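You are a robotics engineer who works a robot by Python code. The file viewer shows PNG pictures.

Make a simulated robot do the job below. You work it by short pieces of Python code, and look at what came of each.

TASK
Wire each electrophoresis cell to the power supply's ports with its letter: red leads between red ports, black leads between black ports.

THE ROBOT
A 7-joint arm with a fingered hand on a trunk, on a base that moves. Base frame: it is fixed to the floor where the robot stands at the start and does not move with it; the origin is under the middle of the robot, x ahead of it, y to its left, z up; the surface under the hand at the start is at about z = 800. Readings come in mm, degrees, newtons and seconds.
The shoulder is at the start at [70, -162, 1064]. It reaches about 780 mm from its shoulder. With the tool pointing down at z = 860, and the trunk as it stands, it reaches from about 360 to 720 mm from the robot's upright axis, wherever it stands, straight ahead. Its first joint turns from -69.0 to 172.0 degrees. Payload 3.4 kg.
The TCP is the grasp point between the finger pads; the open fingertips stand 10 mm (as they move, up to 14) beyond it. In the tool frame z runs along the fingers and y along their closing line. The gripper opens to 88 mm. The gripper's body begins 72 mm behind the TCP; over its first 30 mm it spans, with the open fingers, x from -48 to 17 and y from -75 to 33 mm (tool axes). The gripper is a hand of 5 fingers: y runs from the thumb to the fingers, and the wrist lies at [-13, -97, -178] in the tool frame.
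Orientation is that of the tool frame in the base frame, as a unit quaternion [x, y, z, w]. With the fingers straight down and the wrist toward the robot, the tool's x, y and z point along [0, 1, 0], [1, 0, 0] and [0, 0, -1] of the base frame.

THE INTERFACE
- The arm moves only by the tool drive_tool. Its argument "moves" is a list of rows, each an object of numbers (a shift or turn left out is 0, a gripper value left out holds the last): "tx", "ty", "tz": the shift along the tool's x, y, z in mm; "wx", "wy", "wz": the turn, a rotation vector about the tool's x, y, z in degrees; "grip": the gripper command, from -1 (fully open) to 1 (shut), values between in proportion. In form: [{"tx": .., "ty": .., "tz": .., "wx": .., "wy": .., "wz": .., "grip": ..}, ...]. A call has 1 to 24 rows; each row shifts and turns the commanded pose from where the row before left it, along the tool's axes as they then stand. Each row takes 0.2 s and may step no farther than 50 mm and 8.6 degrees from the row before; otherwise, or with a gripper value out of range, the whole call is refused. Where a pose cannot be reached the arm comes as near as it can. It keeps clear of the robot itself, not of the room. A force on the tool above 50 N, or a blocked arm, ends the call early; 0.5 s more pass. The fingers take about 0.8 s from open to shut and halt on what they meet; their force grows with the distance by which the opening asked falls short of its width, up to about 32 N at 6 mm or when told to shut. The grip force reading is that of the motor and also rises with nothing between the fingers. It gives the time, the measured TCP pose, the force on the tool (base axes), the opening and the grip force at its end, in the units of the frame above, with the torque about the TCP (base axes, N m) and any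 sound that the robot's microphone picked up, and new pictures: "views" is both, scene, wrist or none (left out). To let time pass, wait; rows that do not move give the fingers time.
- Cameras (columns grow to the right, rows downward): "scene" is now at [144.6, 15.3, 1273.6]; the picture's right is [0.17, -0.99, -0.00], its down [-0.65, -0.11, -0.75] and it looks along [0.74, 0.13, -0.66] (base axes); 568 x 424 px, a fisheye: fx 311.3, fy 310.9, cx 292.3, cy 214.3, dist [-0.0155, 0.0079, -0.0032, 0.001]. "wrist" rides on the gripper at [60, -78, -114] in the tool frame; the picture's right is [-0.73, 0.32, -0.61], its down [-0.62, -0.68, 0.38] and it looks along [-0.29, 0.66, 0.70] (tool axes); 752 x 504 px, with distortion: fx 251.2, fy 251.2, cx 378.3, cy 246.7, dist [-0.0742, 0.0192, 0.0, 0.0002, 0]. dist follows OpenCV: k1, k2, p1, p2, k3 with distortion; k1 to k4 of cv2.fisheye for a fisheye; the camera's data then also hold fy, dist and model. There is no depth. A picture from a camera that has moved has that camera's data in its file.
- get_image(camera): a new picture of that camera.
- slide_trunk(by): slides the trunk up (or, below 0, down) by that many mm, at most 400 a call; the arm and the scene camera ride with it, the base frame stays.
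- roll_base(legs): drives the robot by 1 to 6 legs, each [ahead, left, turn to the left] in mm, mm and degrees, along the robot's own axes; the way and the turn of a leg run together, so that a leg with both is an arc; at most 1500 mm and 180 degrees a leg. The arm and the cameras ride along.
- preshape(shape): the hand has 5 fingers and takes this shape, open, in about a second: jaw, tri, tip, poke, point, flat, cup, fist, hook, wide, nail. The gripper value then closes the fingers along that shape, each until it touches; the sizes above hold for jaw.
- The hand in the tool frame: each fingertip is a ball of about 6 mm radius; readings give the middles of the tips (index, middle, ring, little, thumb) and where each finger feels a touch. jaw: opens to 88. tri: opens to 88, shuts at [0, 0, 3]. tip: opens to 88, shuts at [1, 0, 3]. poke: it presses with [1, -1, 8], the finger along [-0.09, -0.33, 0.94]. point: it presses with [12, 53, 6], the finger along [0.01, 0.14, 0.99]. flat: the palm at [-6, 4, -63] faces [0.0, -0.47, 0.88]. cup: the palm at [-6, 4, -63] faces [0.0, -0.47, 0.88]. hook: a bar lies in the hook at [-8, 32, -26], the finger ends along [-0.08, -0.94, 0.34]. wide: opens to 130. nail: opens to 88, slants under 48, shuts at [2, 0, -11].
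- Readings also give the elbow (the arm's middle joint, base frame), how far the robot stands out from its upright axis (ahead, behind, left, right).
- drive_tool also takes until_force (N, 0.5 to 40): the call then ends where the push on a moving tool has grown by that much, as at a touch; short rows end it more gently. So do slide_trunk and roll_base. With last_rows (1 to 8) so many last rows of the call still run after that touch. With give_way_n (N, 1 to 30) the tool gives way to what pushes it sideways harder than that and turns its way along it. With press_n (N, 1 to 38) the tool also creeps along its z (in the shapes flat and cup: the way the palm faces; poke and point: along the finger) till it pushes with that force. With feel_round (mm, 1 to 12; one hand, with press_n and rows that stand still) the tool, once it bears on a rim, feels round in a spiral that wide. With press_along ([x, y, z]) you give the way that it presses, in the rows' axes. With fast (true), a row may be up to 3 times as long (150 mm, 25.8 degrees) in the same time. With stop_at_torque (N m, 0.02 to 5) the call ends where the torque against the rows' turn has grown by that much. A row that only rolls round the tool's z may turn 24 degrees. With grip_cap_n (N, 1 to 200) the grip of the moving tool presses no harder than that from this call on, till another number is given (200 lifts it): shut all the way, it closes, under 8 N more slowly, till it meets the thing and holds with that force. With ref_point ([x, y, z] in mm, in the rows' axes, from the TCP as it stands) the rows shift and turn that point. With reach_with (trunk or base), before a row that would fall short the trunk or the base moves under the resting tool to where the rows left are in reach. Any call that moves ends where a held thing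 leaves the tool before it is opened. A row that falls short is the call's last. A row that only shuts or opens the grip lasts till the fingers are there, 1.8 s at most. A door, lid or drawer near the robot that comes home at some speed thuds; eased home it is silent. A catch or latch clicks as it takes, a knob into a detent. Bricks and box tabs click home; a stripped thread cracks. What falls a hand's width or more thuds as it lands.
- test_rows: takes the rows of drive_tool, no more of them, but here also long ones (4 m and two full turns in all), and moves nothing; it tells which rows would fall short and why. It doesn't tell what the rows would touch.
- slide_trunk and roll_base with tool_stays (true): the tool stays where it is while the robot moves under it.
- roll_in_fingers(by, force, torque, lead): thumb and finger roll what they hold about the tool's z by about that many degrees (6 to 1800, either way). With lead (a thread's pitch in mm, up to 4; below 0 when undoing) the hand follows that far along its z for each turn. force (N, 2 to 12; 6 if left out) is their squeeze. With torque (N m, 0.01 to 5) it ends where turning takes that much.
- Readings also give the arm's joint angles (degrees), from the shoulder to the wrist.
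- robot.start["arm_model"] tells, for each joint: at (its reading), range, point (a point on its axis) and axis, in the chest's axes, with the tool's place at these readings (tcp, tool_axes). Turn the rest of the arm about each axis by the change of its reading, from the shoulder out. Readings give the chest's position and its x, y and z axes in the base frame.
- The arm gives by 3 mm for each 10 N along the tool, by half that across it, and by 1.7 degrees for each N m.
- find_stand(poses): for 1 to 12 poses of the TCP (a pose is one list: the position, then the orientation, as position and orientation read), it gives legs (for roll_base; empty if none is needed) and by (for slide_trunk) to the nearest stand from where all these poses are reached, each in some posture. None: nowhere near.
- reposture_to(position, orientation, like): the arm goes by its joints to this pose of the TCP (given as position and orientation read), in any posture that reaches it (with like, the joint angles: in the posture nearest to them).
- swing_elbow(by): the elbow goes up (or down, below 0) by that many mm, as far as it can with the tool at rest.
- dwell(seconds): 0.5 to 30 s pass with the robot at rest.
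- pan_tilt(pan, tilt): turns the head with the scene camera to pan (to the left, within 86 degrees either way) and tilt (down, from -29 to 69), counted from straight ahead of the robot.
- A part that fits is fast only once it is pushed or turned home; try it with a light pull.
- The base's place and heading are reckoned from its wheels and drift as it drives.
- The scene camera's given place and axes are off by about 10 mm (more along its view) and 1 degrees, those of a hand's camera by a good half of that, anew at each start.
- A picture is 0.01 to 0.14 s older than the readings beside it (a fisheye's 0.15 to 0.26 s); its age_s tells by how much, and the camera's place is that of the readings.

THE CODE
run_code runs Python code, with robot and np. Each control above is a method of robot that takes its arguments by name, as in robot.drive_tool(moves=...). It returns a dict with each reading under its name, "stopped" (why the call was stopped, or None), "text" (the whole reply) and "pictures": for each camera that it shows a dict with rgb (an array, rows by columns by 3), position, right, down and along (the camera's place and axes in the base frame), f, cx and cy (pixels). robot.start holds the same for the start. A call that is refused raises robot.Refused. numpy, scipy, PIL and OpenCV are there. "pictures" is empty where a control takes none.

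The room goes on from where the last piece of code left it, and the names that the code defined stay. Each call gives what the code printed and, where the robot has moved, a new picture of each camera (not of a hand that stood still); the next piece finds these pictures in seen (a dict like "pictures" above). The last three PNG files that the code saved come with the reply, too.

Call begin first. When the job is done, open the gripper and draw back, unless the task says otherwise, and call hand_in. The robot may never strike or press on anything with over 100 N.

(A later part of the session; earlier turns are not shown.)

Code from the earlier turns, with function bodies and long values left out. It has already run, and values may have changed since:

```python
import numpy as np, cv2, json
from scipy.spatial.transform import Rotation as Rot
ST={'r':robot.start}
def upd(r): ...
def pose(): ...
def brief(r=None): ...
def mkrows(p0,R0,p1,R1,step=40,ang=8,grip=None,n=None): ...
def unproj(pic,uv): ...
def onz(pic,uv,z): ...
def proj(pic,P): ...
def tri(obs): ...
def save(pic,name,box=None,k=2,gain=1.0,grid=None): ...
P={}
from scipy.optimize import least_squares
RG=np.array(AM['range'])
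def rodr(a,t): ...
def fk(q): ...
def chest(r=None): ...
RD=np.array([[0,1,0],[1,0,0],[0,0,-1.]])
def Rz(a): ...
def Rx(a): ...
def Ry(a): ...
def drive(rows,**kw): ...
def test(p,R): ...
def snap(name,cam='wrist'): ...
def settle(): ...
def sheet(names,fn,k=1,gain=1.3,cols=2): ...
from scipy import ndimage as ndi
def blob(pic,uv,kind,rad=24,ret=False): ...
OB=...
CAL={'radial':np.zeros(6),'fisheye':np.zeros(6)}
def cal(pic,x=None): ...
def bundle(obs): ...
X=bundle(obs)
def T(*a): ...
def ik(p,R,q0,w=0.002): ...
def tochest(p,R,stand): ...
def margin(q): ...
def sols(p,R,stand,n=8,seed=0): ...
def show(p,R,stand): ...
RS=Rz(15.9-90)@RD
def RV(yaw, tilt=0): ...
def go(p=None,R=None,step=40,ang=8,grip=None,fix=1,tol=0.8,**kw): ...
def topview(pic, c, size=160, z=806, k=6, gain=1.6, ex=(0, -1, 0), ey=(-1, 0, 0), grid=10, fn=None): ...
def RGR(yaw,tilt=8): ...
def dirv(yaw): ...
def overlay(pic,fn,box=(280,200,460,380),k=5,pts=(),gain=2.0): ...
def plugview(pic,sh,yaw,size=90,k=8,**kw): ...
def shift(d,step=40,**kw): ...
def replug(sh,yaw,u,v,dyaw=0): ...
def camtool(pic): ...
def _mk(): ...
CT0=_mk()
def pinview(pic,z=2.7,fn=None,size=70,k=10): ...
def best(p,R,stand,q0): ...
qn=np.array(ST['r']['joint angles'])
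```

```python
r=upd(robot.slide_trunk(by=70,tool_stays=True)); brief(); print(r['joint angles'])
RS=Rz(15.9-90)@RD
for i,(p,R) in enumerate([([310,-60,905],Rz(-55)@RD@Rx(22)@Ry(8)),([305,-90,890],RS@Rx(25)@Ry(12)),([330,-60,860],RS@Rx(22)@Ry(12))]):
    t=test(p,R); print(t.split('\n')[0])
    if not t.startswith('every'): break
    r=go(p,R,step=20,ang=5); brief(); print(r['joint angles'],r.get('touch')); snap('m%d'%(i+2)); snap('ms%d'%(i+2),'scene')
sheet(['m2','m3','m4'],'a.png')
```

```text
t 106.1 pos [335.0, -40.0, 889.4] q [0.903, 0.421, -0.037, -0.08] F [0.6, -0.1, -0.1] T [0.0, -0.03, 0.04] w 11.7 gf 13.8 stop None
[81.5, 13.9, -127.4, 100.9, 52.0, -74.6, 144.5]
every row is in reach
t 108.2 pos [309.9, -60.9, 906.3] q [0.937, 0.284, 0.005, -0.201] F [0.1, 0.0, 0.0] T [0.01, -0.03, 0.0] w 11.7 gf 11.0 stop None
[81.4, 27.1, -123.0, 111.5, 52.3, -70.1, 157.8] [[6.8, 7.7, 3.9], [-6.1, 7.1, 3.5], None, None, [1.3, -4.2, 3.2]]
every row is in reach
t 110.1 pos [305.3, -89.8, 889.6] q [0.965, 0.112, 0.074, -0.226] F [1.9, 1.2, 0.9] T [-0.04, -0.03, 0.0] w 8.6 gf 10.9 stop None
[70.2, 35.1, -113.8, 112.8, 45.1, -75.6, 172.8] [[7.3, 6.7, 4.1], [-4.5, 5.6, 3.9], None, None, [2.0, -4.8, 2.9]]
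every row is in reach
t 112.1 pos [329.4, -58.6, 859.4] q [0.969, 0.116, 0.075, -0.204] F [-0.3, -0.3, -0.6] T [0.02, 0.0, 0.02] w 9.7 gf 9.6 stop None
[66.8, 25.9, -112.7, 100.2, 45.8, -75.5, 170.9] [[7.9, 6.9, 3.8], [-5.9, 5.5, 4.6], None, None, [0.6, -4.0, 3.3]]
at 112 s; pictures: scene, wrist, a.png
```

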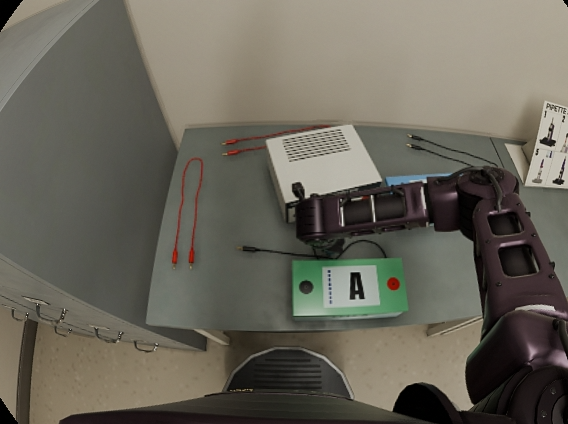

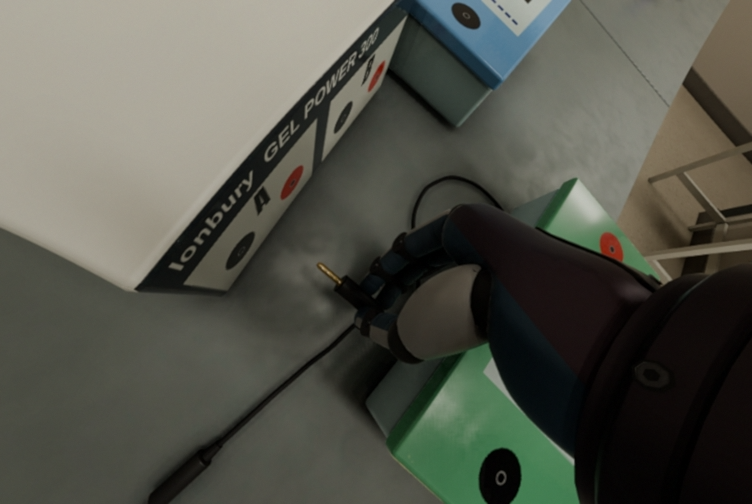

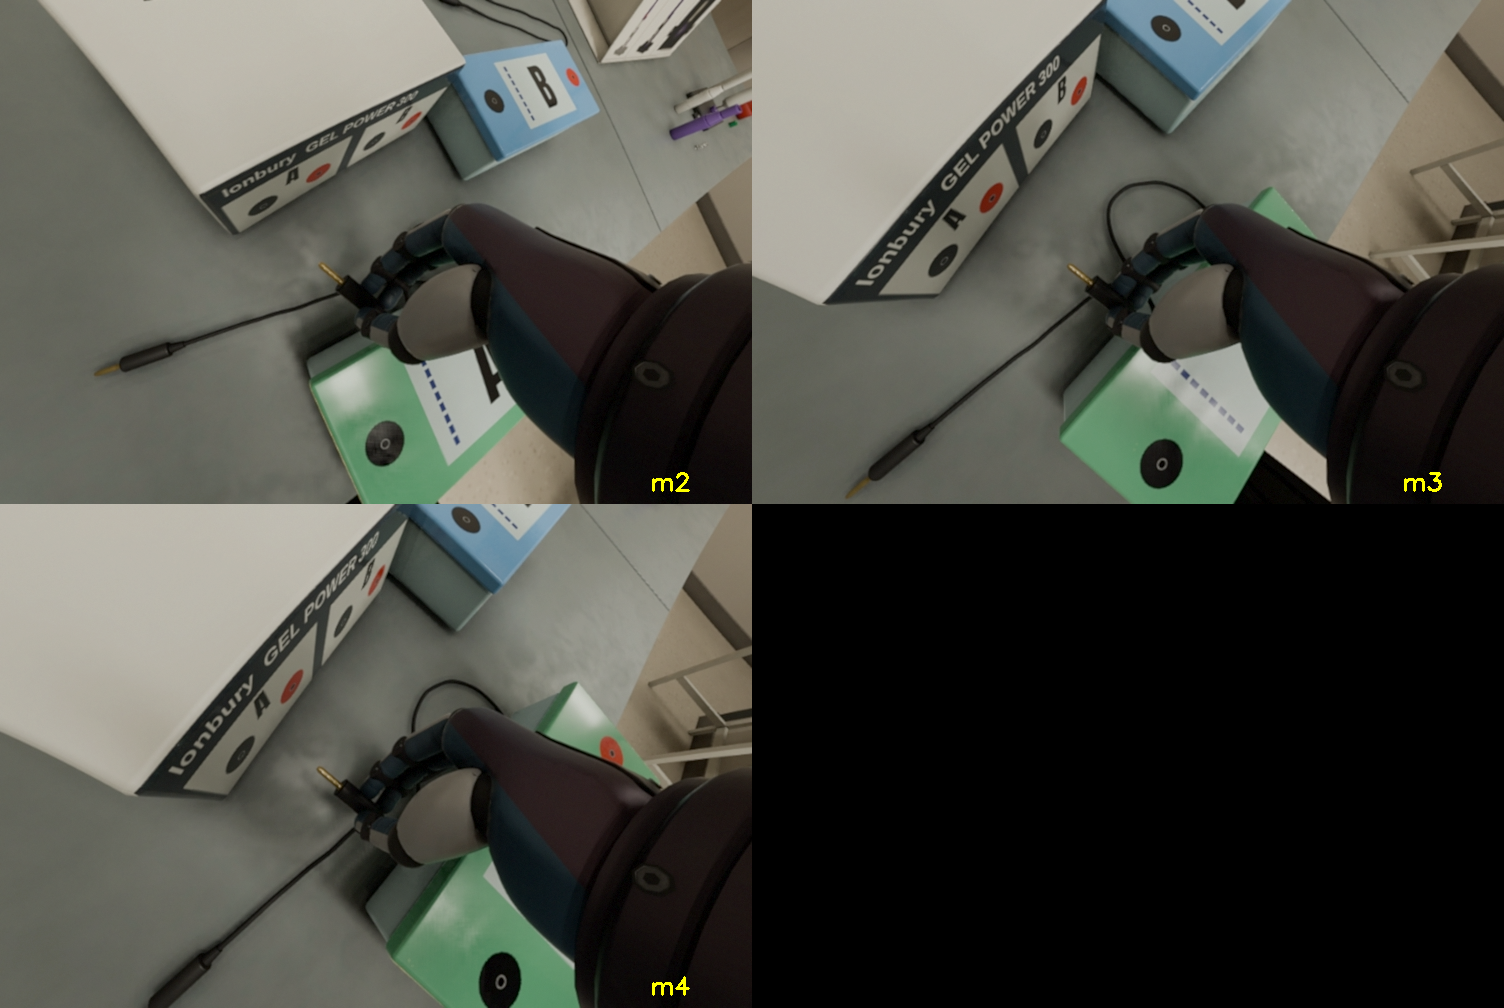

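```python
OB2={'m1':dict(SAk=(315,216),SAr=(370,204),Bk=(515,193)),
'm2':dict(SAk=(262,205),SAr=(318,173),SBk=(376,140),SBr=(411,121),Bk=(494,100),Br=(573,77),Ak=(385,443)),
'm3':dict(SAk=(191,261),SAr=(239,198),SBk=(291,133),SBr=(327,91),Bk=(414,28),Ak=(410,464)),
'm4':dict(SAk=(240,250),SAr=(292,182),SBk=(343,117),Bk=(466,15),Ak=(501,477)),
'k1':dict(Bk=(502,400))}
def ring(pic,X,n,rad=13.,ret=False):
    # disc centre, perspective-correct: fit a circle in the port's plane
    n=np.array(n,float); ex=np.cross(n,[0,0,1.]) if abs(n[2])<.9 else np.array([0,-1.,0]); ex/=np.linalg.norm(ex); ey=np.cross(ex,n)
    c=cal(pic); th=np.linspace(0,2*np.pi,48,endpoint=False); rs=np.arange(7,18,0.2); cen=np.array(X,float)
    im=cv2.GaussianBlur(pic['rgb'].astype(np.float32),(0,0),0.6)
    for it in range(3):
        D=np.cos(th)[:,None]*ex+np.sin(th)[:,None]*ey
        W=cen+rs[None,:,None]*D[:,None,:]; uv=proj(c,W.reshape(-1,3)).reshape(len(th),len(rs),2).astype(np.float32)
        s=cv2.remap(im,uv[...,0],uv[...,1],cv2.INTER_LINEAR)[...,1]
        gr=ndi.gaussian_filter1d(s,3,axis=1,order=1,mode='nearest'); j=gr.argmax(1); w=gr.max(1); rr=rs[j]
        pts=rr[:,None]*np.c_[np.cos(th),np.sin(th)]
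        o=least_squares(lambda x:(np.linalg.norm(pts-x[:2],axis=1)-x[2])*np.clip(w/np.median(w),0,1.5),[0,0,np.median(rr)],loss='cauchy',f_scale=0.4)
        cen=cen+o.x[0]*ex+o.x[1]*ey
    return proj(c,cen),o.x[2],np.median(np.abs(o.fun))
NS=-dirv(15.9)
obs2=[]
X['Ak']=np.array([219.7,-42.2,874]); X['Ar']=np.array([222,-225,874.])
for n,d in list(OB.items())+list(OB2.items()):
    for f,uv in d.items():
        if f[0]=='R': continue
        c=cal(P[n]); nn=NS if f[0]=='S' else np.array([0,0,1.])
        dd=unproj(c,uv)[0]; X0=c['position']+dd*((X[f]-c['position'])@nn)/(dd@nn)
        u,rad,e=ring(P[n],X0,nn)
        ok=np.linalg.norm(u-uv)<2.5 and e<0.5
        if not ok or n in OB2: print(n,f,uv,u.round(1),round(rad,1),round(e,2),ok)
        obs2.append((n,f,u if ok else np.array(uv,float)))
def bundle2(obs,group,prior=True):
    fs=sorted({f for _,f,_ in obs}); G=sorted({group(n) for n,_,_ in obs})
    def cam(n,x):
        c=cal(P[n],x[:6] if P[n]['model']=='radial' else x[6:12]); g=G.index(group(n))
        if g<len(G)-1:
            s=x[12+3*g:15+3*g]; R=Rz(s[2]); c['position']=R@c['position']+[s[0],s[1],0]
            for k in ('right','down','along'): c[k]=R@c[k]
        return c
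    m=12+3*(len(G)-1)
    def res(x):
        XX=dict(zip(fs,x[m:].reshape(-1,3)));C={n:cam(n,x) for n in {o[0] for o in obs}}
        return np.concatenate([proj(C[n],XX[f])-c for n,f,c in obs]+[x[:3]/15,x[3:6]/2,x[6:9]/20,x[9:12]/2])
    o=least_squares(res,np.r_[CAL['radial'],CAL['fisheye'],np.zeros(m-12),np.array([X[f] for f in fs]).ravel()],loss='soft_l1',f_scale=0.6)
    e=o.fun[:-12].reshape(-1,2); print('rms',np.sqrt((e**2).mean()))
    for (n,f,c),ee in zip(obs,e):
        if np.linalg.norm(ee)>1.2: print('  ',n,f,ee)
    cov=np.linalg.inv(o.jac.T@o.jac)*(e**2).mean()
    print('wrist',o.x[:6].round(2).tolist(),np.sqrt(np.diag(cov))[:6].round(2).tolist());print('scene',o.x[6:12].round(2).tolist(),'shift',o.x[12:m].round(2).tolist())
    CAL['radial']=o.x[:6];CAL['fisheye']=o.x[6:12]
    return dict(zip(fs,o.x[m:].reshape(-1,3)))
X2=bundle2(obs2,lambda n:0 if n in OB else 1)
for k,v in X2.items(): print(k,v)
```

```text
c1 SAk (251, 322) [250.  322.2] 12.9 0.7 False
c1 SAr (292, 333) [292.  333.7] 12.7 1.2 False
c1 SBk (336, 345) [336.2 345.4] 12.5 0.96 False
c4 SAk (201, 107) [200.  106.7] 12.9 0.59 False
c4 SBk (225, 174) [224.8 173.4] 12.7 0.54 False
cs5 SAk (300, 233) [299.3 233.7] 12.8 0.66 False
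cs5 SBk (356, 219) [355.6 219.7] 13.1 0.67 False
cs5 SBr (379, 213) [379.1 213.2] 12.6 0.58 False
s1 SAr (244, 290) [243.5 290.4] 12.5 0.6 False
s1 SBk (269, 272) [269.1 272.1] 12.9 0.53 False
s2 SAk (300, 221) [299.7 220.8] 12.7 0.57 False
s2 SAr (326, 214.5) [325.6 214.3] 12.6 0.62 False
s2 SBk (356.5, 206.5) [356.3 206.6] 12.8 0.66 False
s2 SBr (380, 201) [379.5 200.6] 12.3 0.87 False
m1 SAk (315, 216) [314.3 216.2] 13.3 0.27 True
m1 SAr (370, 204) [369. 204.] 13.4 0.39 True
m1 Bk (515, 193) [514.8 192.7] 14.1 0.23 True
m2 SAk (262, 205) [262.9 205.3] 13.4 0.13 True
m2 SAr (318, 173) [318.1 172.8] 13.1 0.24 True
m2 SBk (376, 140) [373.8 141. ] 13.3 0.33 True
m2 SBr (411, 121) [410.9 120.2] 13.2 0.56 False
m2 Bk (494, 100) [493.9 100.7] 14.2 0.02 True
m2 Br (573, 77) [572.4  76.8] 14.1 0.22 True
m2 Ak (385, 443) [384.8 442.8] 14.2 0.07 True
m3 SAk (191, 261) [191.4 260. ] 13.2 0.1 True
m3 SAr (239, 198) [239.3 197.6] 13.0 0.02 True
m3 SBk (291, 133) [290.7 133.7] 13.0 0.17 True
m3 SBr (327, 91) [326.6  90.8] 13.0 0.18 True
m3 Bk (414, 28) [413.7  27.9] 14.3 0.05 True
m3 Ak (410, 464) [409.6 462.9] 14.3 0.07 True
m4 SAk (240, 250) [240.5 250.2] 13.0 0.11 True
m4 SAr (292, 182) [291.8 182.3] 12.9 0.1 True
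m4 SBk (343, 117) [342.8 117.3] 12.9 0.26 True
m4 Bk (466, 15) [465.8  15.5] 14.4 0.02 True
m4 Ak (501, 477) [500.2 476.8] 14.5 0.07 True
k1 Bk (502, 400) [501.8 400.8] 13.7 0.18 True
rms 0.5317733105536617
   m1 Bk [ 1.3 -0.1]
   m2 SAk [-2. -0.]
   m2 SAr [-1.6 -0. ]
   m2 Ak [-1.2  0.9]
   m4 SAk [1.9 0.5]
   m4 SAr [1.5 0.9]
   m4 SBk [1.6 0.6]
   m4 Bk [1.3 1. ]
   m4 Ak [ 1.1 -0.8]
wrist [2.13, -7.72, 2.15, -0.51, -0.03, 0.37] [0.65, 0.61, 0.7, 0.09, 0.11, 0.07]
scene [14.64, -8.45, 7.98, 0.06, -0.29, -0.48] shift [-1.87, 1.12, -0.02]
Ak [219.7 -41.5 878. ]
Ar [ 222.  -229.4  865. ]
Bk [ 442.5 -279.3  876.9]
Br [ 463.8 -462.3  876.4]
SAk [407.4 -27.8 841.7]
SAr [422.  -79.4 841.9]
SBk [ 439.9 -142.8  842.7]
SBr [ 454.4 -194.5  842.8]
at 112 s; pictures: none, as the robot has not moved
```

```python
def pinfit(pic,z=3.3,slope=0.0,c0=(30,0),show=False):
    # gold pin seen in the tool plane z + slope*x
    c=dict(CT0); c['rgb']=pic['rgb']; c=cal(c); k=8
    xs=np.arange(c0[0]-22,c0[0]+22,1/k); ys=np.arange(c0[1]-16,c0[1]+16,1/k); A,B=np.meshgrid(xs,ys)
    W=np.stack([A,B,z+slope*A],-1); uv=proj(c,W.reshape(-1,3)).reshape(*A.shape,2).astype(np.float32)
    im=cv2.remap(pic['rgb'].astype(np.float32),uv[...,0],uv[...,1],cv2.INTER_LINEAR)
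    f=(np.minimum(im[...,0],im[...,1]*1.25)-im[...,2]-0.6*np.clip(im[...,0]-1.45*im[...,1],0,None)); f=cv2.GaussianBlur(f,(0,0),2)
    bg=np.median(f); hi=np.percentile(f,98.5); m=f>bg+0.42*(hi-bg)
    lab,n=ndi.label(ndi.binary_fill_holes(m)); l=np.argmax(np.bincount(lab.ravel())[1:])+1; m=lab==l
    p=np.c_[A[m],B[m]]; cen=p.mean(0); d=np.linalg.svd(p-cen,full_matrices=False)[2][0]; d*=np.sign(d[0])
    s=(p-cen)@d; a,b=np.percentile(s,[0.3,99.7])
    f3=lambda q:np.array([q[0],q[1],z+slope*q[0]])
    return f3(cen+a*d),f3(cen+b*d),np.degrees(np.arctan2(d[1],d[0])),m.sum()/k/k/(b-a)
for n in ('k9','k10','k11','m0','m1','m2','m3','m4'):
    a,b,ang,w=pinfit(P[n]); print(n,a,b,round(ang,1),round(w,1),P[n]['st'].get('touch'))
save(np.hstack([pinview(P['m1'],3.3),pinview(P['m4'],3.3)]),'a.png',k=1)
```

```text
k9 [22.1  3.   3.3] [38.4  3.8  3.3] 2.9 4.1 [[6.1, 9.9, 4.4], [-7.0, 7.1, 3.6], None, None, [1.1, -4.3, 1.7]]
k10 [22.   2.6  3.3] [38.5  3.4  3.3] 2.7 4.4 [[7.9, 8.4, 3.3], [-6.9, 7.3, 2.2], None, None, [1.0, -4.9, 1.3]]
k11 [22.4  2.   3.3] [38.8  2.6  3.3] 1.9 4.3 [[8.3, 6.8, 3.2], [-5.7, 6.3, 2.3], None, None, [0.9, -4.9, 2.6]]
m0 [22.3  2.1  3.3] [39.   2.8  3.3] 2.6 4.3 [[7.7, 6.5, 4.0], [-6.3, 6.9, 2.6], None, None, [0.7, -5.0, 1.8]]
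m1 [22.3  1.9  3.3] [39.2  2.6  3.3] 2.4 4.4 [[8.4, 6.4, 2.8], [-5.7, 6.3, 2.3], None, None, [0.1, -3.6, 1.7]]
m2 [21.9  1.7  3.3] [39.   3.1  3.3] 4.4 4.2 [[6.8, 7.7, 3.9], [-6.1, 7.1, 3.5], None, None, [1.3, -4.2, 3.2]]
m3 [22.9  0.3  3.3] [40.   1.1  3.3] 2.4 4.2 [[7.3, 6.7, 4.1], [-4.5, 5.6, 3.9], None, None, [2.0, -4.8, 2.9]]
m4 [22.6  1.1  3.3] [39.6  2.3  3.3] 3.9 4.0 [[7.9, 6.9, 3.8], [-5.9, 5.5, 4.6], None, None, [0.6, -4.0, 3.3]]
at 112 s; pictures: a.png
```

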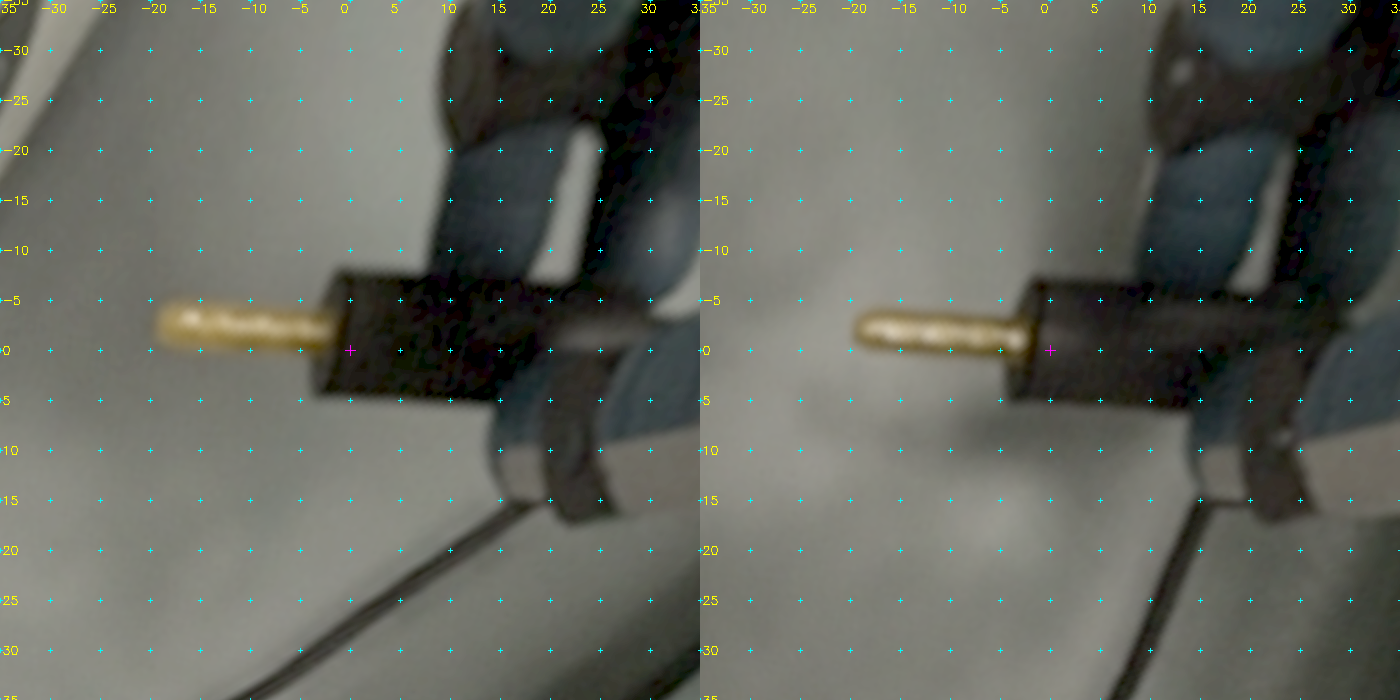

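```python
def align(d):
    d=np.array(d,float);d/=np.linalg.norm(d); ax=np.cross(d,[1,0,0]); s=np.linalg.norm(ax)
    return Rot.from_rotvec(ax/s*np.arctan2(s,d[0])).as_matrix() if s>1e-9 else np.eye(3)
PL=dict(tip=np.array([39.3,3.6,5.3]),d=np.array([1,0.07,0.02]))
YS=15.75; NIN=dirv(YS); RS=Rz(YS-90)@RD
def inspose(port,Rb,gap):
    R=Rb@align(PL['d']); return np.array(port)-gap*Rb[:,0]-R@PL['tip'],R
port=X2['SAk'].copy(); Rb=RS@Rx(20)
p,R=inspose(port,Rb,35); print(p,test(p,R))
r=go(p,R,step=10,ang=3); brief(); print(r['joint angles'],r.get('touch')); pic=snap('n0')
print(pinfit(pic,4.5,0.02))
def portlook(pic,port,n,fn='a.png',k=6):
    c=cal(pic); p,R=pic['tool']; tip=p+R@PL['tip']; d=R@PL['d']/np.linalg.norm(PL['d'])
    hit=tip+d*((port-tip)@n)/(d@n); uv=proj(c,(port+tip)/2)
    print('gap',round((port-tip)@-n,1) if d@n<0 else round((port-tip)@n,1),'hit-port',hit-port)
    return overlay(pic,fn,box=(max(uv[0]-65,0),max(uv[1]-60,0),max(uv[0]-65,0)+130,max(uv[1]-60,0)+120),k=k,pts=[tip,hit],gain=1.5)
portlook(pic,port,NS)
for f in ('SAk','SAr','SBk'):
    print(f,proj(cal(pic),X2[f]),ring(pic,X2[f],NS))
```

```text
[335.9 -48.8 846.2] every row is in reach
fingertips at the last pose, as now bent (base frame): [[346.0, -56.0, 840.0], [333.0, -59.0, 840.0], [319.0, -71.0, 899.0], [310.0, -74.0, 902.0], [335.0, -41.0, 847.0]]
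off by 2.9 0.4 
t 114.1 pos [334.9, -51.5, 845.8] q [0.971, 0.166, -0.007, -0.171] F [0.1, 0.3, 0.2] T [0.03, 0.01, 0.0] w 8.6 gf 10.2 stop None
[69.4, 19.4, -115.5, 90.3, 56.7, -74.4, 157.2] [[7.9, 6.9, 3.8], [-5.6, 6.1, 3.6], None, None, [1.3, -4.3, 3.4]]
(array([22.6,  1.2,  5. ]), array([39.4,  2.2,  5.3]), np.float64(3.5115901543249946), np.float64(4.263439755515233))
gap 36.7 hit-port [ 0.7 -2.5 -0.3]
SAk [265.4 225.9] (array([264.7, 226. ]), np.float64(12.991632511399425), np.float64(0.38728669311534514))
SAr [328.9 162.9] (array([327.8, 162.9]), np.float64(12.428197238248286), np.float64(0.5974917919796349))
SBk [387.  107.4] (array([385.4, 107.8]), np.float64(12.50218213316482), np.float64(0.8828808092177891))
at 114 s; pictures: scene, wrist, a.png
```

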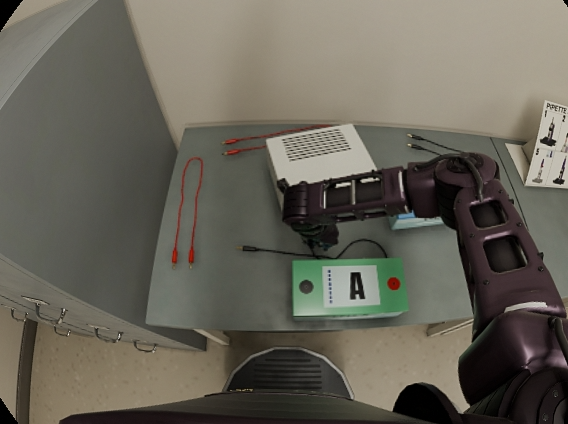

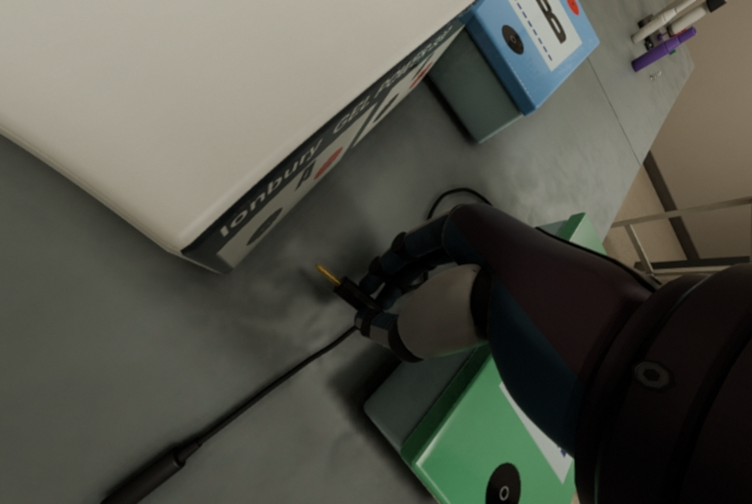

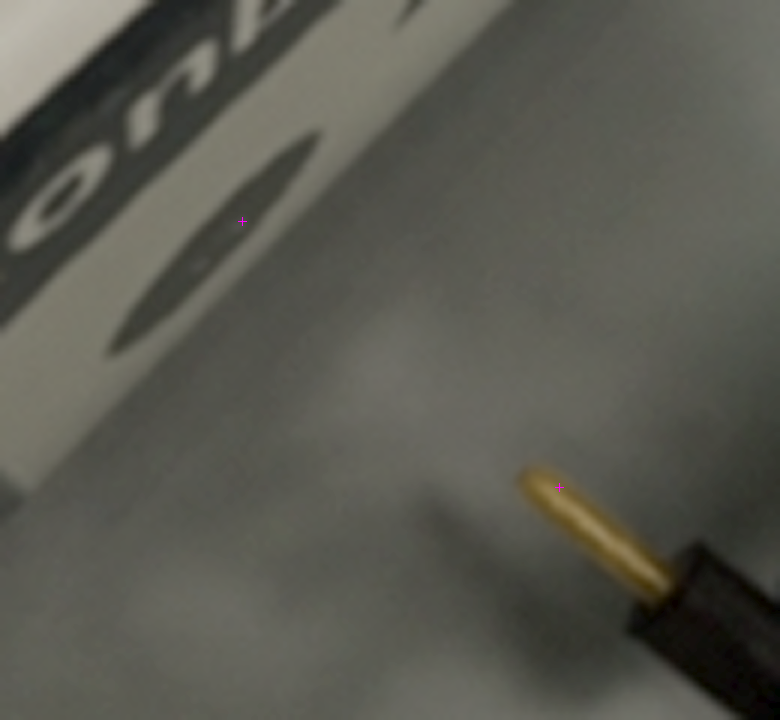

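```python
def err(p): 
    return Rb.T@(pose()[0]-p)
print(err(p))
for i in range(2): r=upd(robot.dwell(seconds=0.8)); print('dwell',err(p),r['chest position'])
for d in ([0,-1,0],[0,-1,0],[1,0,0],[1,0,0],[0,0,0]):
    r=drive(mkrows(pose()[0],pose()[1],pose()[0]+Rb@np.array(d,float),pose()[1])+[{},{}]); print(d,err(p),r['chest position'],r['joint angles'])
```

```text
[-1.7  2.4 -0.4]
dwell [-1.6  2.3 -0.4] [-97.9, -2.0, 1305.6]
dwell [-1.6  2.2 -0.5] [-97.9, -2.0, 1305.6]
[0, -1, 0] [-0.1 -0.1 -0.1] [-97.9, -2.0, 1305.6] [69.4, 19.2, -115.4, 90.3, 56.7, -74.5, 157.3]
[0, -1, 0] [-0.  -1.3 -0. ] [-97.9, -2.0, 1305.6] [69.4, 19.1, -115.3, 90.3, 56.8, -74.7, 157.4]
[1, 0, 0] [ 0.6 -0.3 -0.5] [-97.9, -2.0, 1305.6] [69.3, 18.9, -115.2, 89.8, 56.9, -74.5, 157.0]
[1, 0, 0] [ 2.2 -0.1  0.2] [-97.9, -2.0, 1305.6] [69.3, 18.8, -115.2, 89.5, 56.9, -74.4, 156.8]
[0, 0, 0] [ 2.1 -0.   0.1] [-97.9, -2.0, 1305.6] [69.3, 18.8, -115.2, 89.5, 56.9, -74.4, 156.8]
at 119 s; pictures: scene, wrist
```

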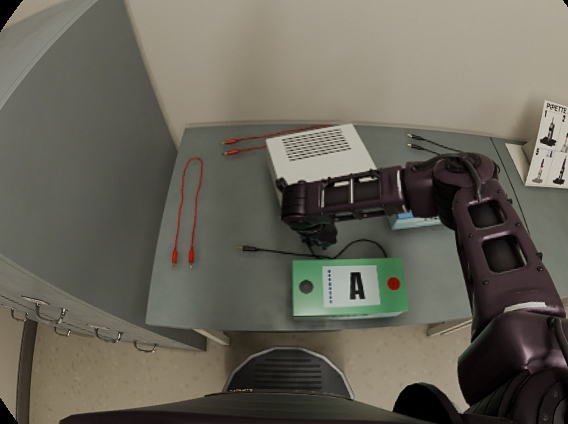

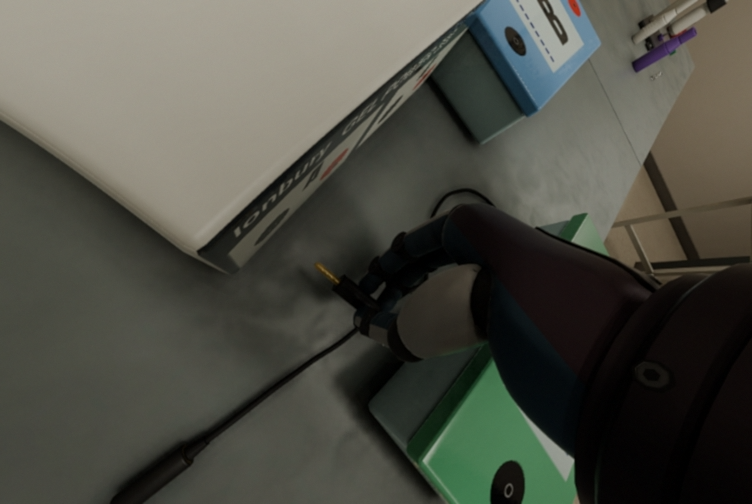

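```python
def toolpic(pic):
    c=dict(CT0); c['rgb']=pic['rgb']; return c
def aim(pic,port,nout,zc=4.5,slope=0.02,verbose=True):
    p,R=pic['tool']; tp=toolpic(pic); c=cal(tp)
    a,b,ang,w=pinfit(pic,zc,slope); d=(b-a)/np.linalg.norm(b-a)
    Xt=R.T@(port-p); nt=R.T@nout
    uv,rad,e=ring2(tp,Xt,nt)
    ray=unproj(c,uv)[0]; H=c['position']+ray*((Xt-c['position'])@ray)
    if verbose: print('pin',a,b,round(ang,1),round(w,1),'| hole(tool)',H,'vs',Xt,'rad',round(rad,2),round(e,2))
    return a,b,d,H,-nt
def ring2(pic,X,n,r0=None):
    n=np.array(n,float); ex=np.cross(n,[0,0,1.]) if abs(n[2])<.9 else np.array([0,-1.,0]); ex/=np.linalg.norm(ex); ey=np.cross(ex,n)
    c=cal(pic); im=pic['rgb'].astype(np.float32)[...,1]; cen=np.array(X,float)
    # work in the image: search the edge along the ellipse's normals
    rad=r0 or 13.3; th=np.linspace(0,2*np.pi,60,endpoint=False); D=np.cos(th)[:,None]*ex+np.sin(th)[:,None]*ey
    im=cv2.GaussianBlur(im,(0,0),0.7); cr,cd=c['right'],c['down']
    for it,span in enumerate((5,3,2,2)):
        E=proj(c,cen+rad*D); Tn=np.roll(E,-1,0)-np.roll(E,1,0); N=np.c_[Tn[:,1],-Tn[:,0]]; N/=np.linalg.norm(N,axis=1,keepdims=True)
        N*=np.sign(((E-E.mean(0))*N).sum(1))[:,None]
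        ts=np.arange(-span,span+.01,0.1); uv=(E[:,None]+ts[None,:,None]*N[:,None]).astype(np.float32)
        s=ndi.map_coordinates(im,[uv[...,1],uv[...,0]],order=3,mode='nearest'); gr=np.gradient(s,axis=1); j=gr.argmax(1); w=gr.max(1); w=np.clip(w/np.median(w),0,1.2)*((j>0)&(j<len(ts)-1))
        Q=E+ts[j][:,None]*N
        o=least_squares(lambda x:((proj(c,cen+x[0]*cr+x[1]*cd+x[2]*D)-Q)*N).sum(1)*w,[0,0,rad],loss='cauchy',f_scale=0.4)
        cen=cen+o.x[0]*cr+o.x[1]*cd; rad=o.x[2]
    return proj(c,cen),rad,np.median(np.abs(o.fun))
pic=snap('n1')
for n in ('m3','m4','n0','n1'):
    a,b,d,H,ni=aim(P[n],port,NS)
    if n[0]=='n': print('   lateral',(H-b)-((H-b)@ni)*ni,'gap',(H-b)@ni,'ni',ni.round(3).tolist(),'d',d.round(3).tolist(),P[n]['st'].get('touch'))
```

```text
pin [22.4  1.3  4.9] [39.6  2.3  5.3] 3.2 4.3 | hole(tool) [100.3  -9.5  80.3] vs [100.5  -8.5  80. ] rad 12.96 0.11
pin [22.1  2.1  4.9] [39.3  3.5  5.3] 4.6 4.1 | hole(tool) [76.7 -2.2 37.1] vs [77.6 -0.8 36.4] rad 12.99 0.11
pin [22.6  1.2  5. ] [39.4  2.2  5.3] 3.5 4.3 | hole(tool) [77.4  3.8  6.3] vs [76.   3.6  6.6] rad 15.22 0.07
   lateral [ 0.1 -0.9  0.1] gap 37.97239765413248 ni [0.998, 0.065, 0.023] d [0.998, 0.061, 0.02] [[7.9, 6.9, 3.8], [-5.6, 6.1, 3.6], None, None, [1.3, -4.3, 3.4]]
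pin [23.4  1.4  5. ] [40.3  2.6  5.3] 4.1 4.3 | hole(tool) [70.2  5.3  6.4] vs [72.1  5.7  6. ] rad 12.91 0.17
   lateral [-0.1  0.8  0.4] gap 30.027147720835714 ni [0.998, 0.065, 0.023] d [0.997, 0.071, 0.02] [[7.3, 7.6, 3.4], [-5.0, 5.7, 4.4], None, None, [2.3, -4.3, 3.6]]
at 119 s; pictures: none, as the robot has not moved
```

```python
def tmove(v,step=5,still=2,**kw):
    v=np.array(v,float); n=max(1,int(np.ceil(np.linalg.norm(v)/step)))
    return drive([dict(tx=float(v[0]/n),ty=float(v[1]/n),tz=float(v[2]/n)) for i in range(n)]+[{}]*still,**kw)
def tipw():
    p,R=pose(); return p+R@PL['tip']
def rep(r,port,Rb):
    print('tip-port',Rb.T@(tipw()-port),'F',Rb.T@np.array(r['force']),'w',r['width'],'gf',r['gripper_force'],r.get('touch'),r.get('sound'),[l for l in r['text'].split('\n') if 'hear' in l or 'sound' in l or 'click' in l])
PL['tip']=b.copy()
lat=(H-b)-((H-b)@ni)*ni
r=tmove(lat+ni*20,step=4); rep(r,port,RS); pic=snap('n2'); print(pinfit(pic,4.5,0.02))
r=tmove(ni*16,step=1,still=0,until_force=3); rep(r,port,RS)
r=settle(); rep(r,port,RS); pic=snap('n3')
save(np.hstack([overlay(P[n],None,box=(280,220,420,360),k=5) for n in ('n2','n3')]),'a.png',k=1)
```

```text
tip-port [-11.3  -2.1  -1.1] F [0.  0.  0.8] w 8.7 gf 9.8 [[8.9, 6.8, 3.8], [-4.9, 7.4, 5.1], None, None, [2.0, -4.2, 2.8]] None []
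(array([23.6,  1.2,  5. ]), array([40.4,  2. ,  5.3]), np.float64(2.567472089044609), np.float64(4.366253012065884))
STOPPED stopped in row 14: the force on the tool changed by as much as was asked; the commanded pose now lies on the row's line, as far along as the tool got
tip-port [-1.5 -0.8  0.9] F [-1.9 -1.1 -0.2] w 8.1 gf 11.9 [[6.8, 6.0, 5.3], [-3.9, 7.1, 5.6], None, None, [1.4, -3.6, 3.3]] None []
tip-port [-1.4 -0.8  0.9] F [-2.8  0.7  0.6] w 10.0 gf 9.9 [[6.6, 6.1, 4.0], [-4.8, 6.6, 5.9], None, None, [1.1, -4.3, 2.7]] None []
at 125 s; pictures: scene, wrist, a.png
```

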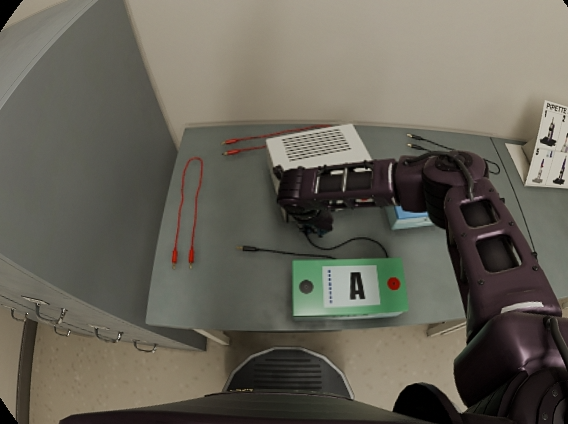

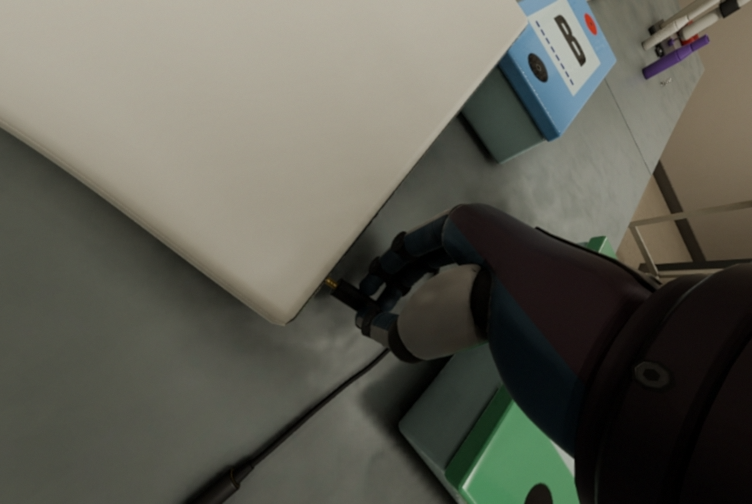

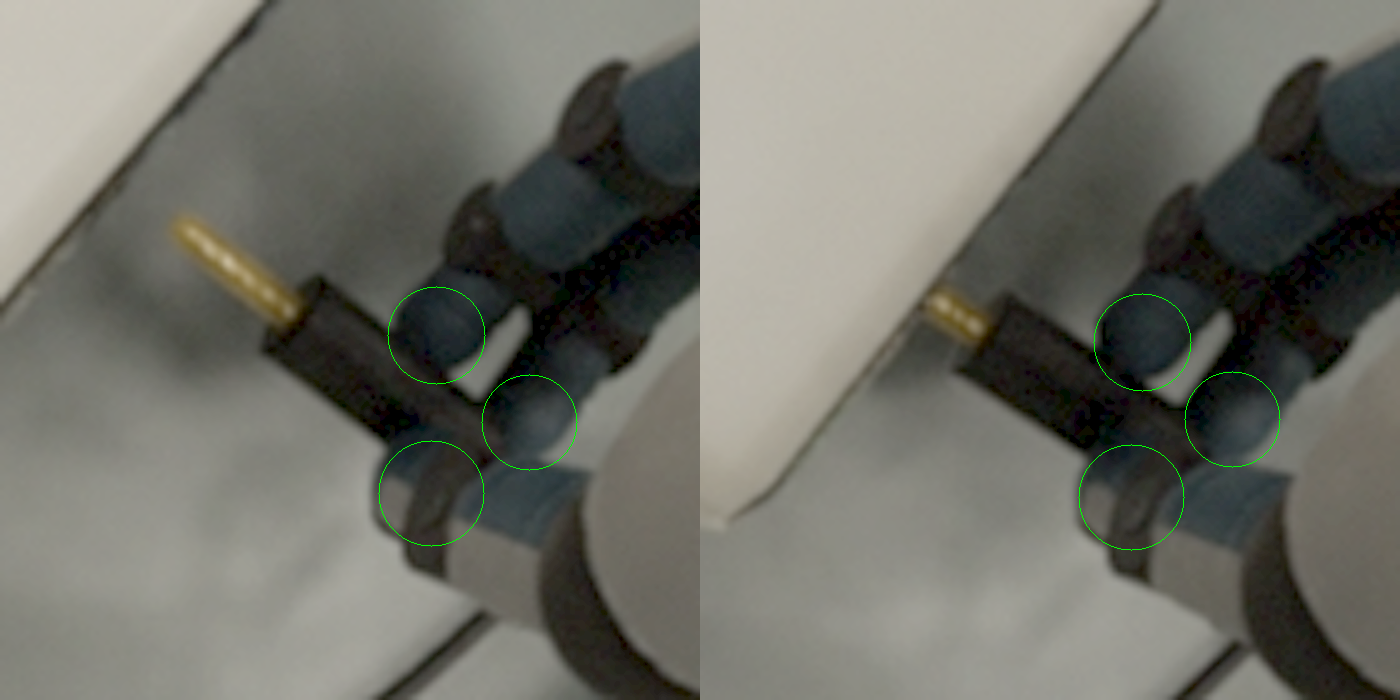

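```python
sp=snap('ns3','scene'); c=cal(sp); uv=proj(c,port); print(uv)
im=overlay(sp,None,box=(uv[0]-40,uv[1]-35,uv[0]+50,uv[1]+45),k=8,pts=[port,tipw()],gain=1.8)
save(np.hstack([im,pinview(P['n3'],5.0,size=64)]),'a.png',k=1)
save(np.hstack([pinview(P['m0'],3.3),pinview(P['n2'],5.0)]),'b.png',k=1)
print(ST['r']['text'])
```

```text
[298.7 214.9]
clock: 125.0
position: [367.3, -40.1, 844.8]
orientation: [0.97, 0.167, -0.007, -0.176]
force: [-2.5, -1.4, -0.6]
mean force: [-0.57, 0.23, 0.02]
wrist_torque: [-0.02, 0.02, 0.03]
width: 10.0
gripper_force: 9.9
shape: tri
fingertips: [[7.0, 10.0, 2.2], [-8.5, 9.1, 2.4], [-21.2, -3.7, -55.4], [-31.0, -6.3, -58.2], [1.1, -8.1, 1.1]]
touch: [[6.6, 6.1, 4.0], [-4.8, 6.6, 5.9], -, -, [1.1, -4.3, 2.7]]
joint angles: [69.0, 16.3, -113.0, 81.3, 59.4, -72.7, 150.6]
elbow: [250.8, -223.4, 1183.3]
joints allow a turn about the tool's z of: [60.0, -190.0]
trunk travel left (down, up): [-791.0, 149.0]
robot x, y, heading: [-99.2, -1.4, 0.0]
stands out: [522.0, 261.0, 261.0, 297.0]
chest position: [-97.9, -1.9, 1305.6]
chest axes: [[1.0, -0.0003, -0.0009], [0.0003, 1.0, 0.001], [0.0009, -0.001, 1.0]]
head pan, tilt: [-0.1, 60.0]
at 125 s; pictures: a.png, b.png
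```

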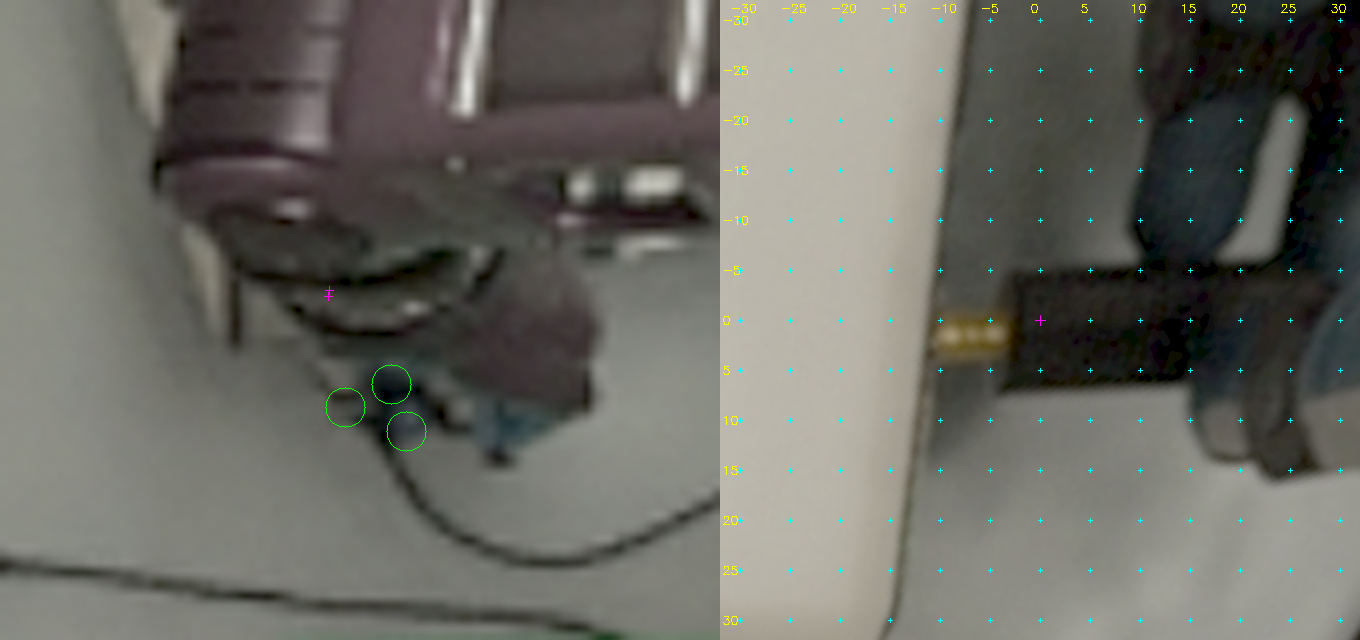

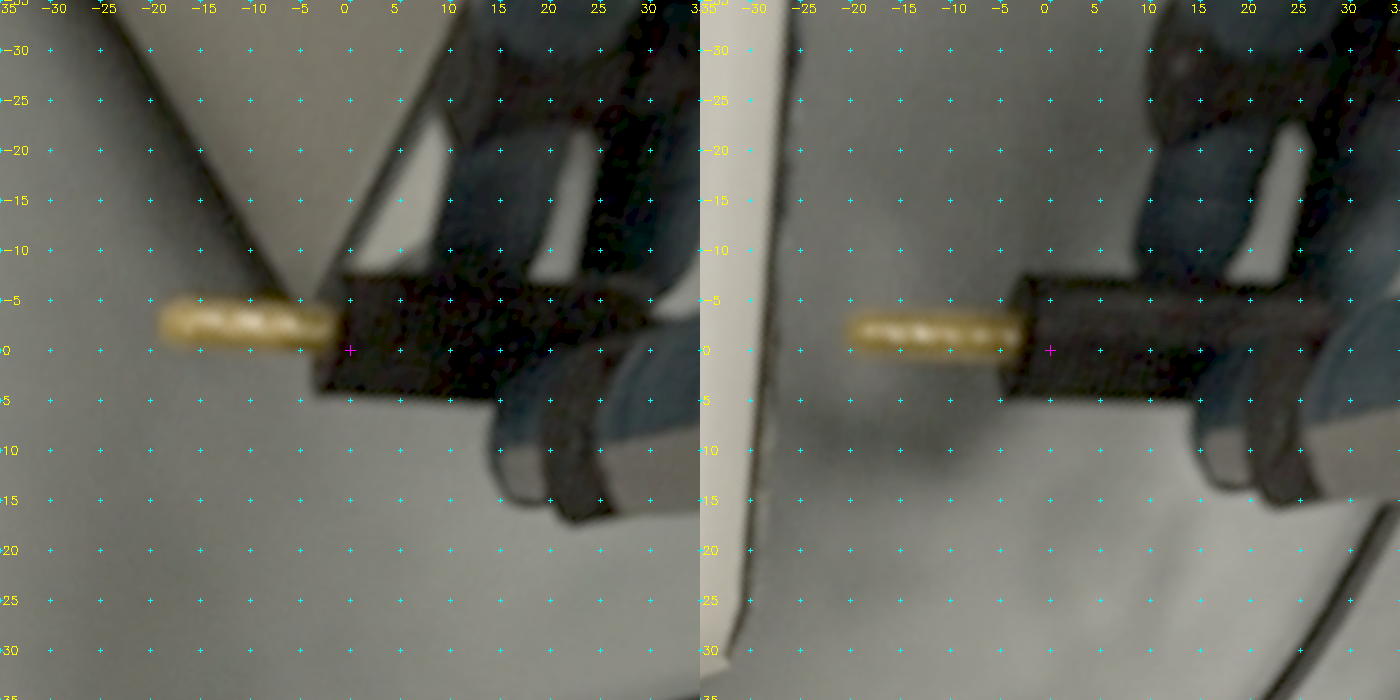

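```python
ims=[]
for i in range(6):
    r=upd(robot.dwell(seconds=0.5)); pic=snap('tmp')
    print(r['force'],r.get('mean force'),r['width'],r['gripper_force'],r['fingertips'][0],r['fingertips'][1],r['fingertips'][4],r.get('touch'))
    ims.append(pinview(pic,5.0,size=60,k=8))
save(np.vstack([np.hstack(ims[:3]),np.hstack(ims[3:])]),'a.png',k=1)
```

```text
[-0.5, -1.1, -0.4] [-0.77, -0.35, 0.18] 10.0 9.2 [8.1, 10.2, 1.4] [-6.9, 8.5, 1.9] [1.1, -8.1, 1.1] [[6.7, 5.8, 4.1], [-3.6, 8.0, 6.6], None, None, [1.0, -3.9, 3.2]]
[-1.2, 0.3, 0.1] [-1.27, -0.44, -0.17] 10.0 9.9 [8.1, 10.2, 1.4] [-6.9, 8.5, 1.9] [1.1, -8.1, 1.1] [[6.9, 6.7, 4.0], [-3.8, 7.2, 6.3], None, None, [1.2, -4.3, 2.7]]
[-1.8, -0.6, -0.2] [-1.47, -0.21, -0.14] 10.1 9.9 [6.6, 10.2, 2.1] [-6.9, 8.5, 1.9] [1.1, -8.1, 1.1] [[6.7, 6.8, 3.3], [-3.4, 6.8, 6.4], None, None, [1.3, -3.9, 2.4]]
[-0.2, -0.1, -0.3] [-1.07, -0.37, 0.21] 10.1 9.9 [6.6, 10.2, 2.1] [-6.9, 8.5, 1.9] [1.1, -8.1, 1.1] [[7.5, 7.2, 3.3], [-3.5, 6.7, 6.6], None, None, [0.5, -3.5, 3.0]]
[-1.1, 0.1, 0.6] [-1.6, -0.62, -0.06] 10.1 10.3 [6.6, 10.2, 2.1] [-6.9, 8.5, 1.9] [1.1, -8.1, 1.1] [[7.0, 5.9, 4.0], [-3.8, 7.1, 6.5], None, None, [1.5, -3.9, 3.0]]
[-1.1, -0.3, -0.3] [-1.21, -0.31, -0.1] 10.1 9.8 [6.6, 10.2, 2.1] [-6.9, 8.5, 1.9] [1.1, -8.1, 1.1] [[7.0, 5.9, 4.0], [-4.4, 7.2, 5.9], None, None, [0.8, -4.1, 3.2]]
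at 128 s; pictures: scene, wrist, a.png
```

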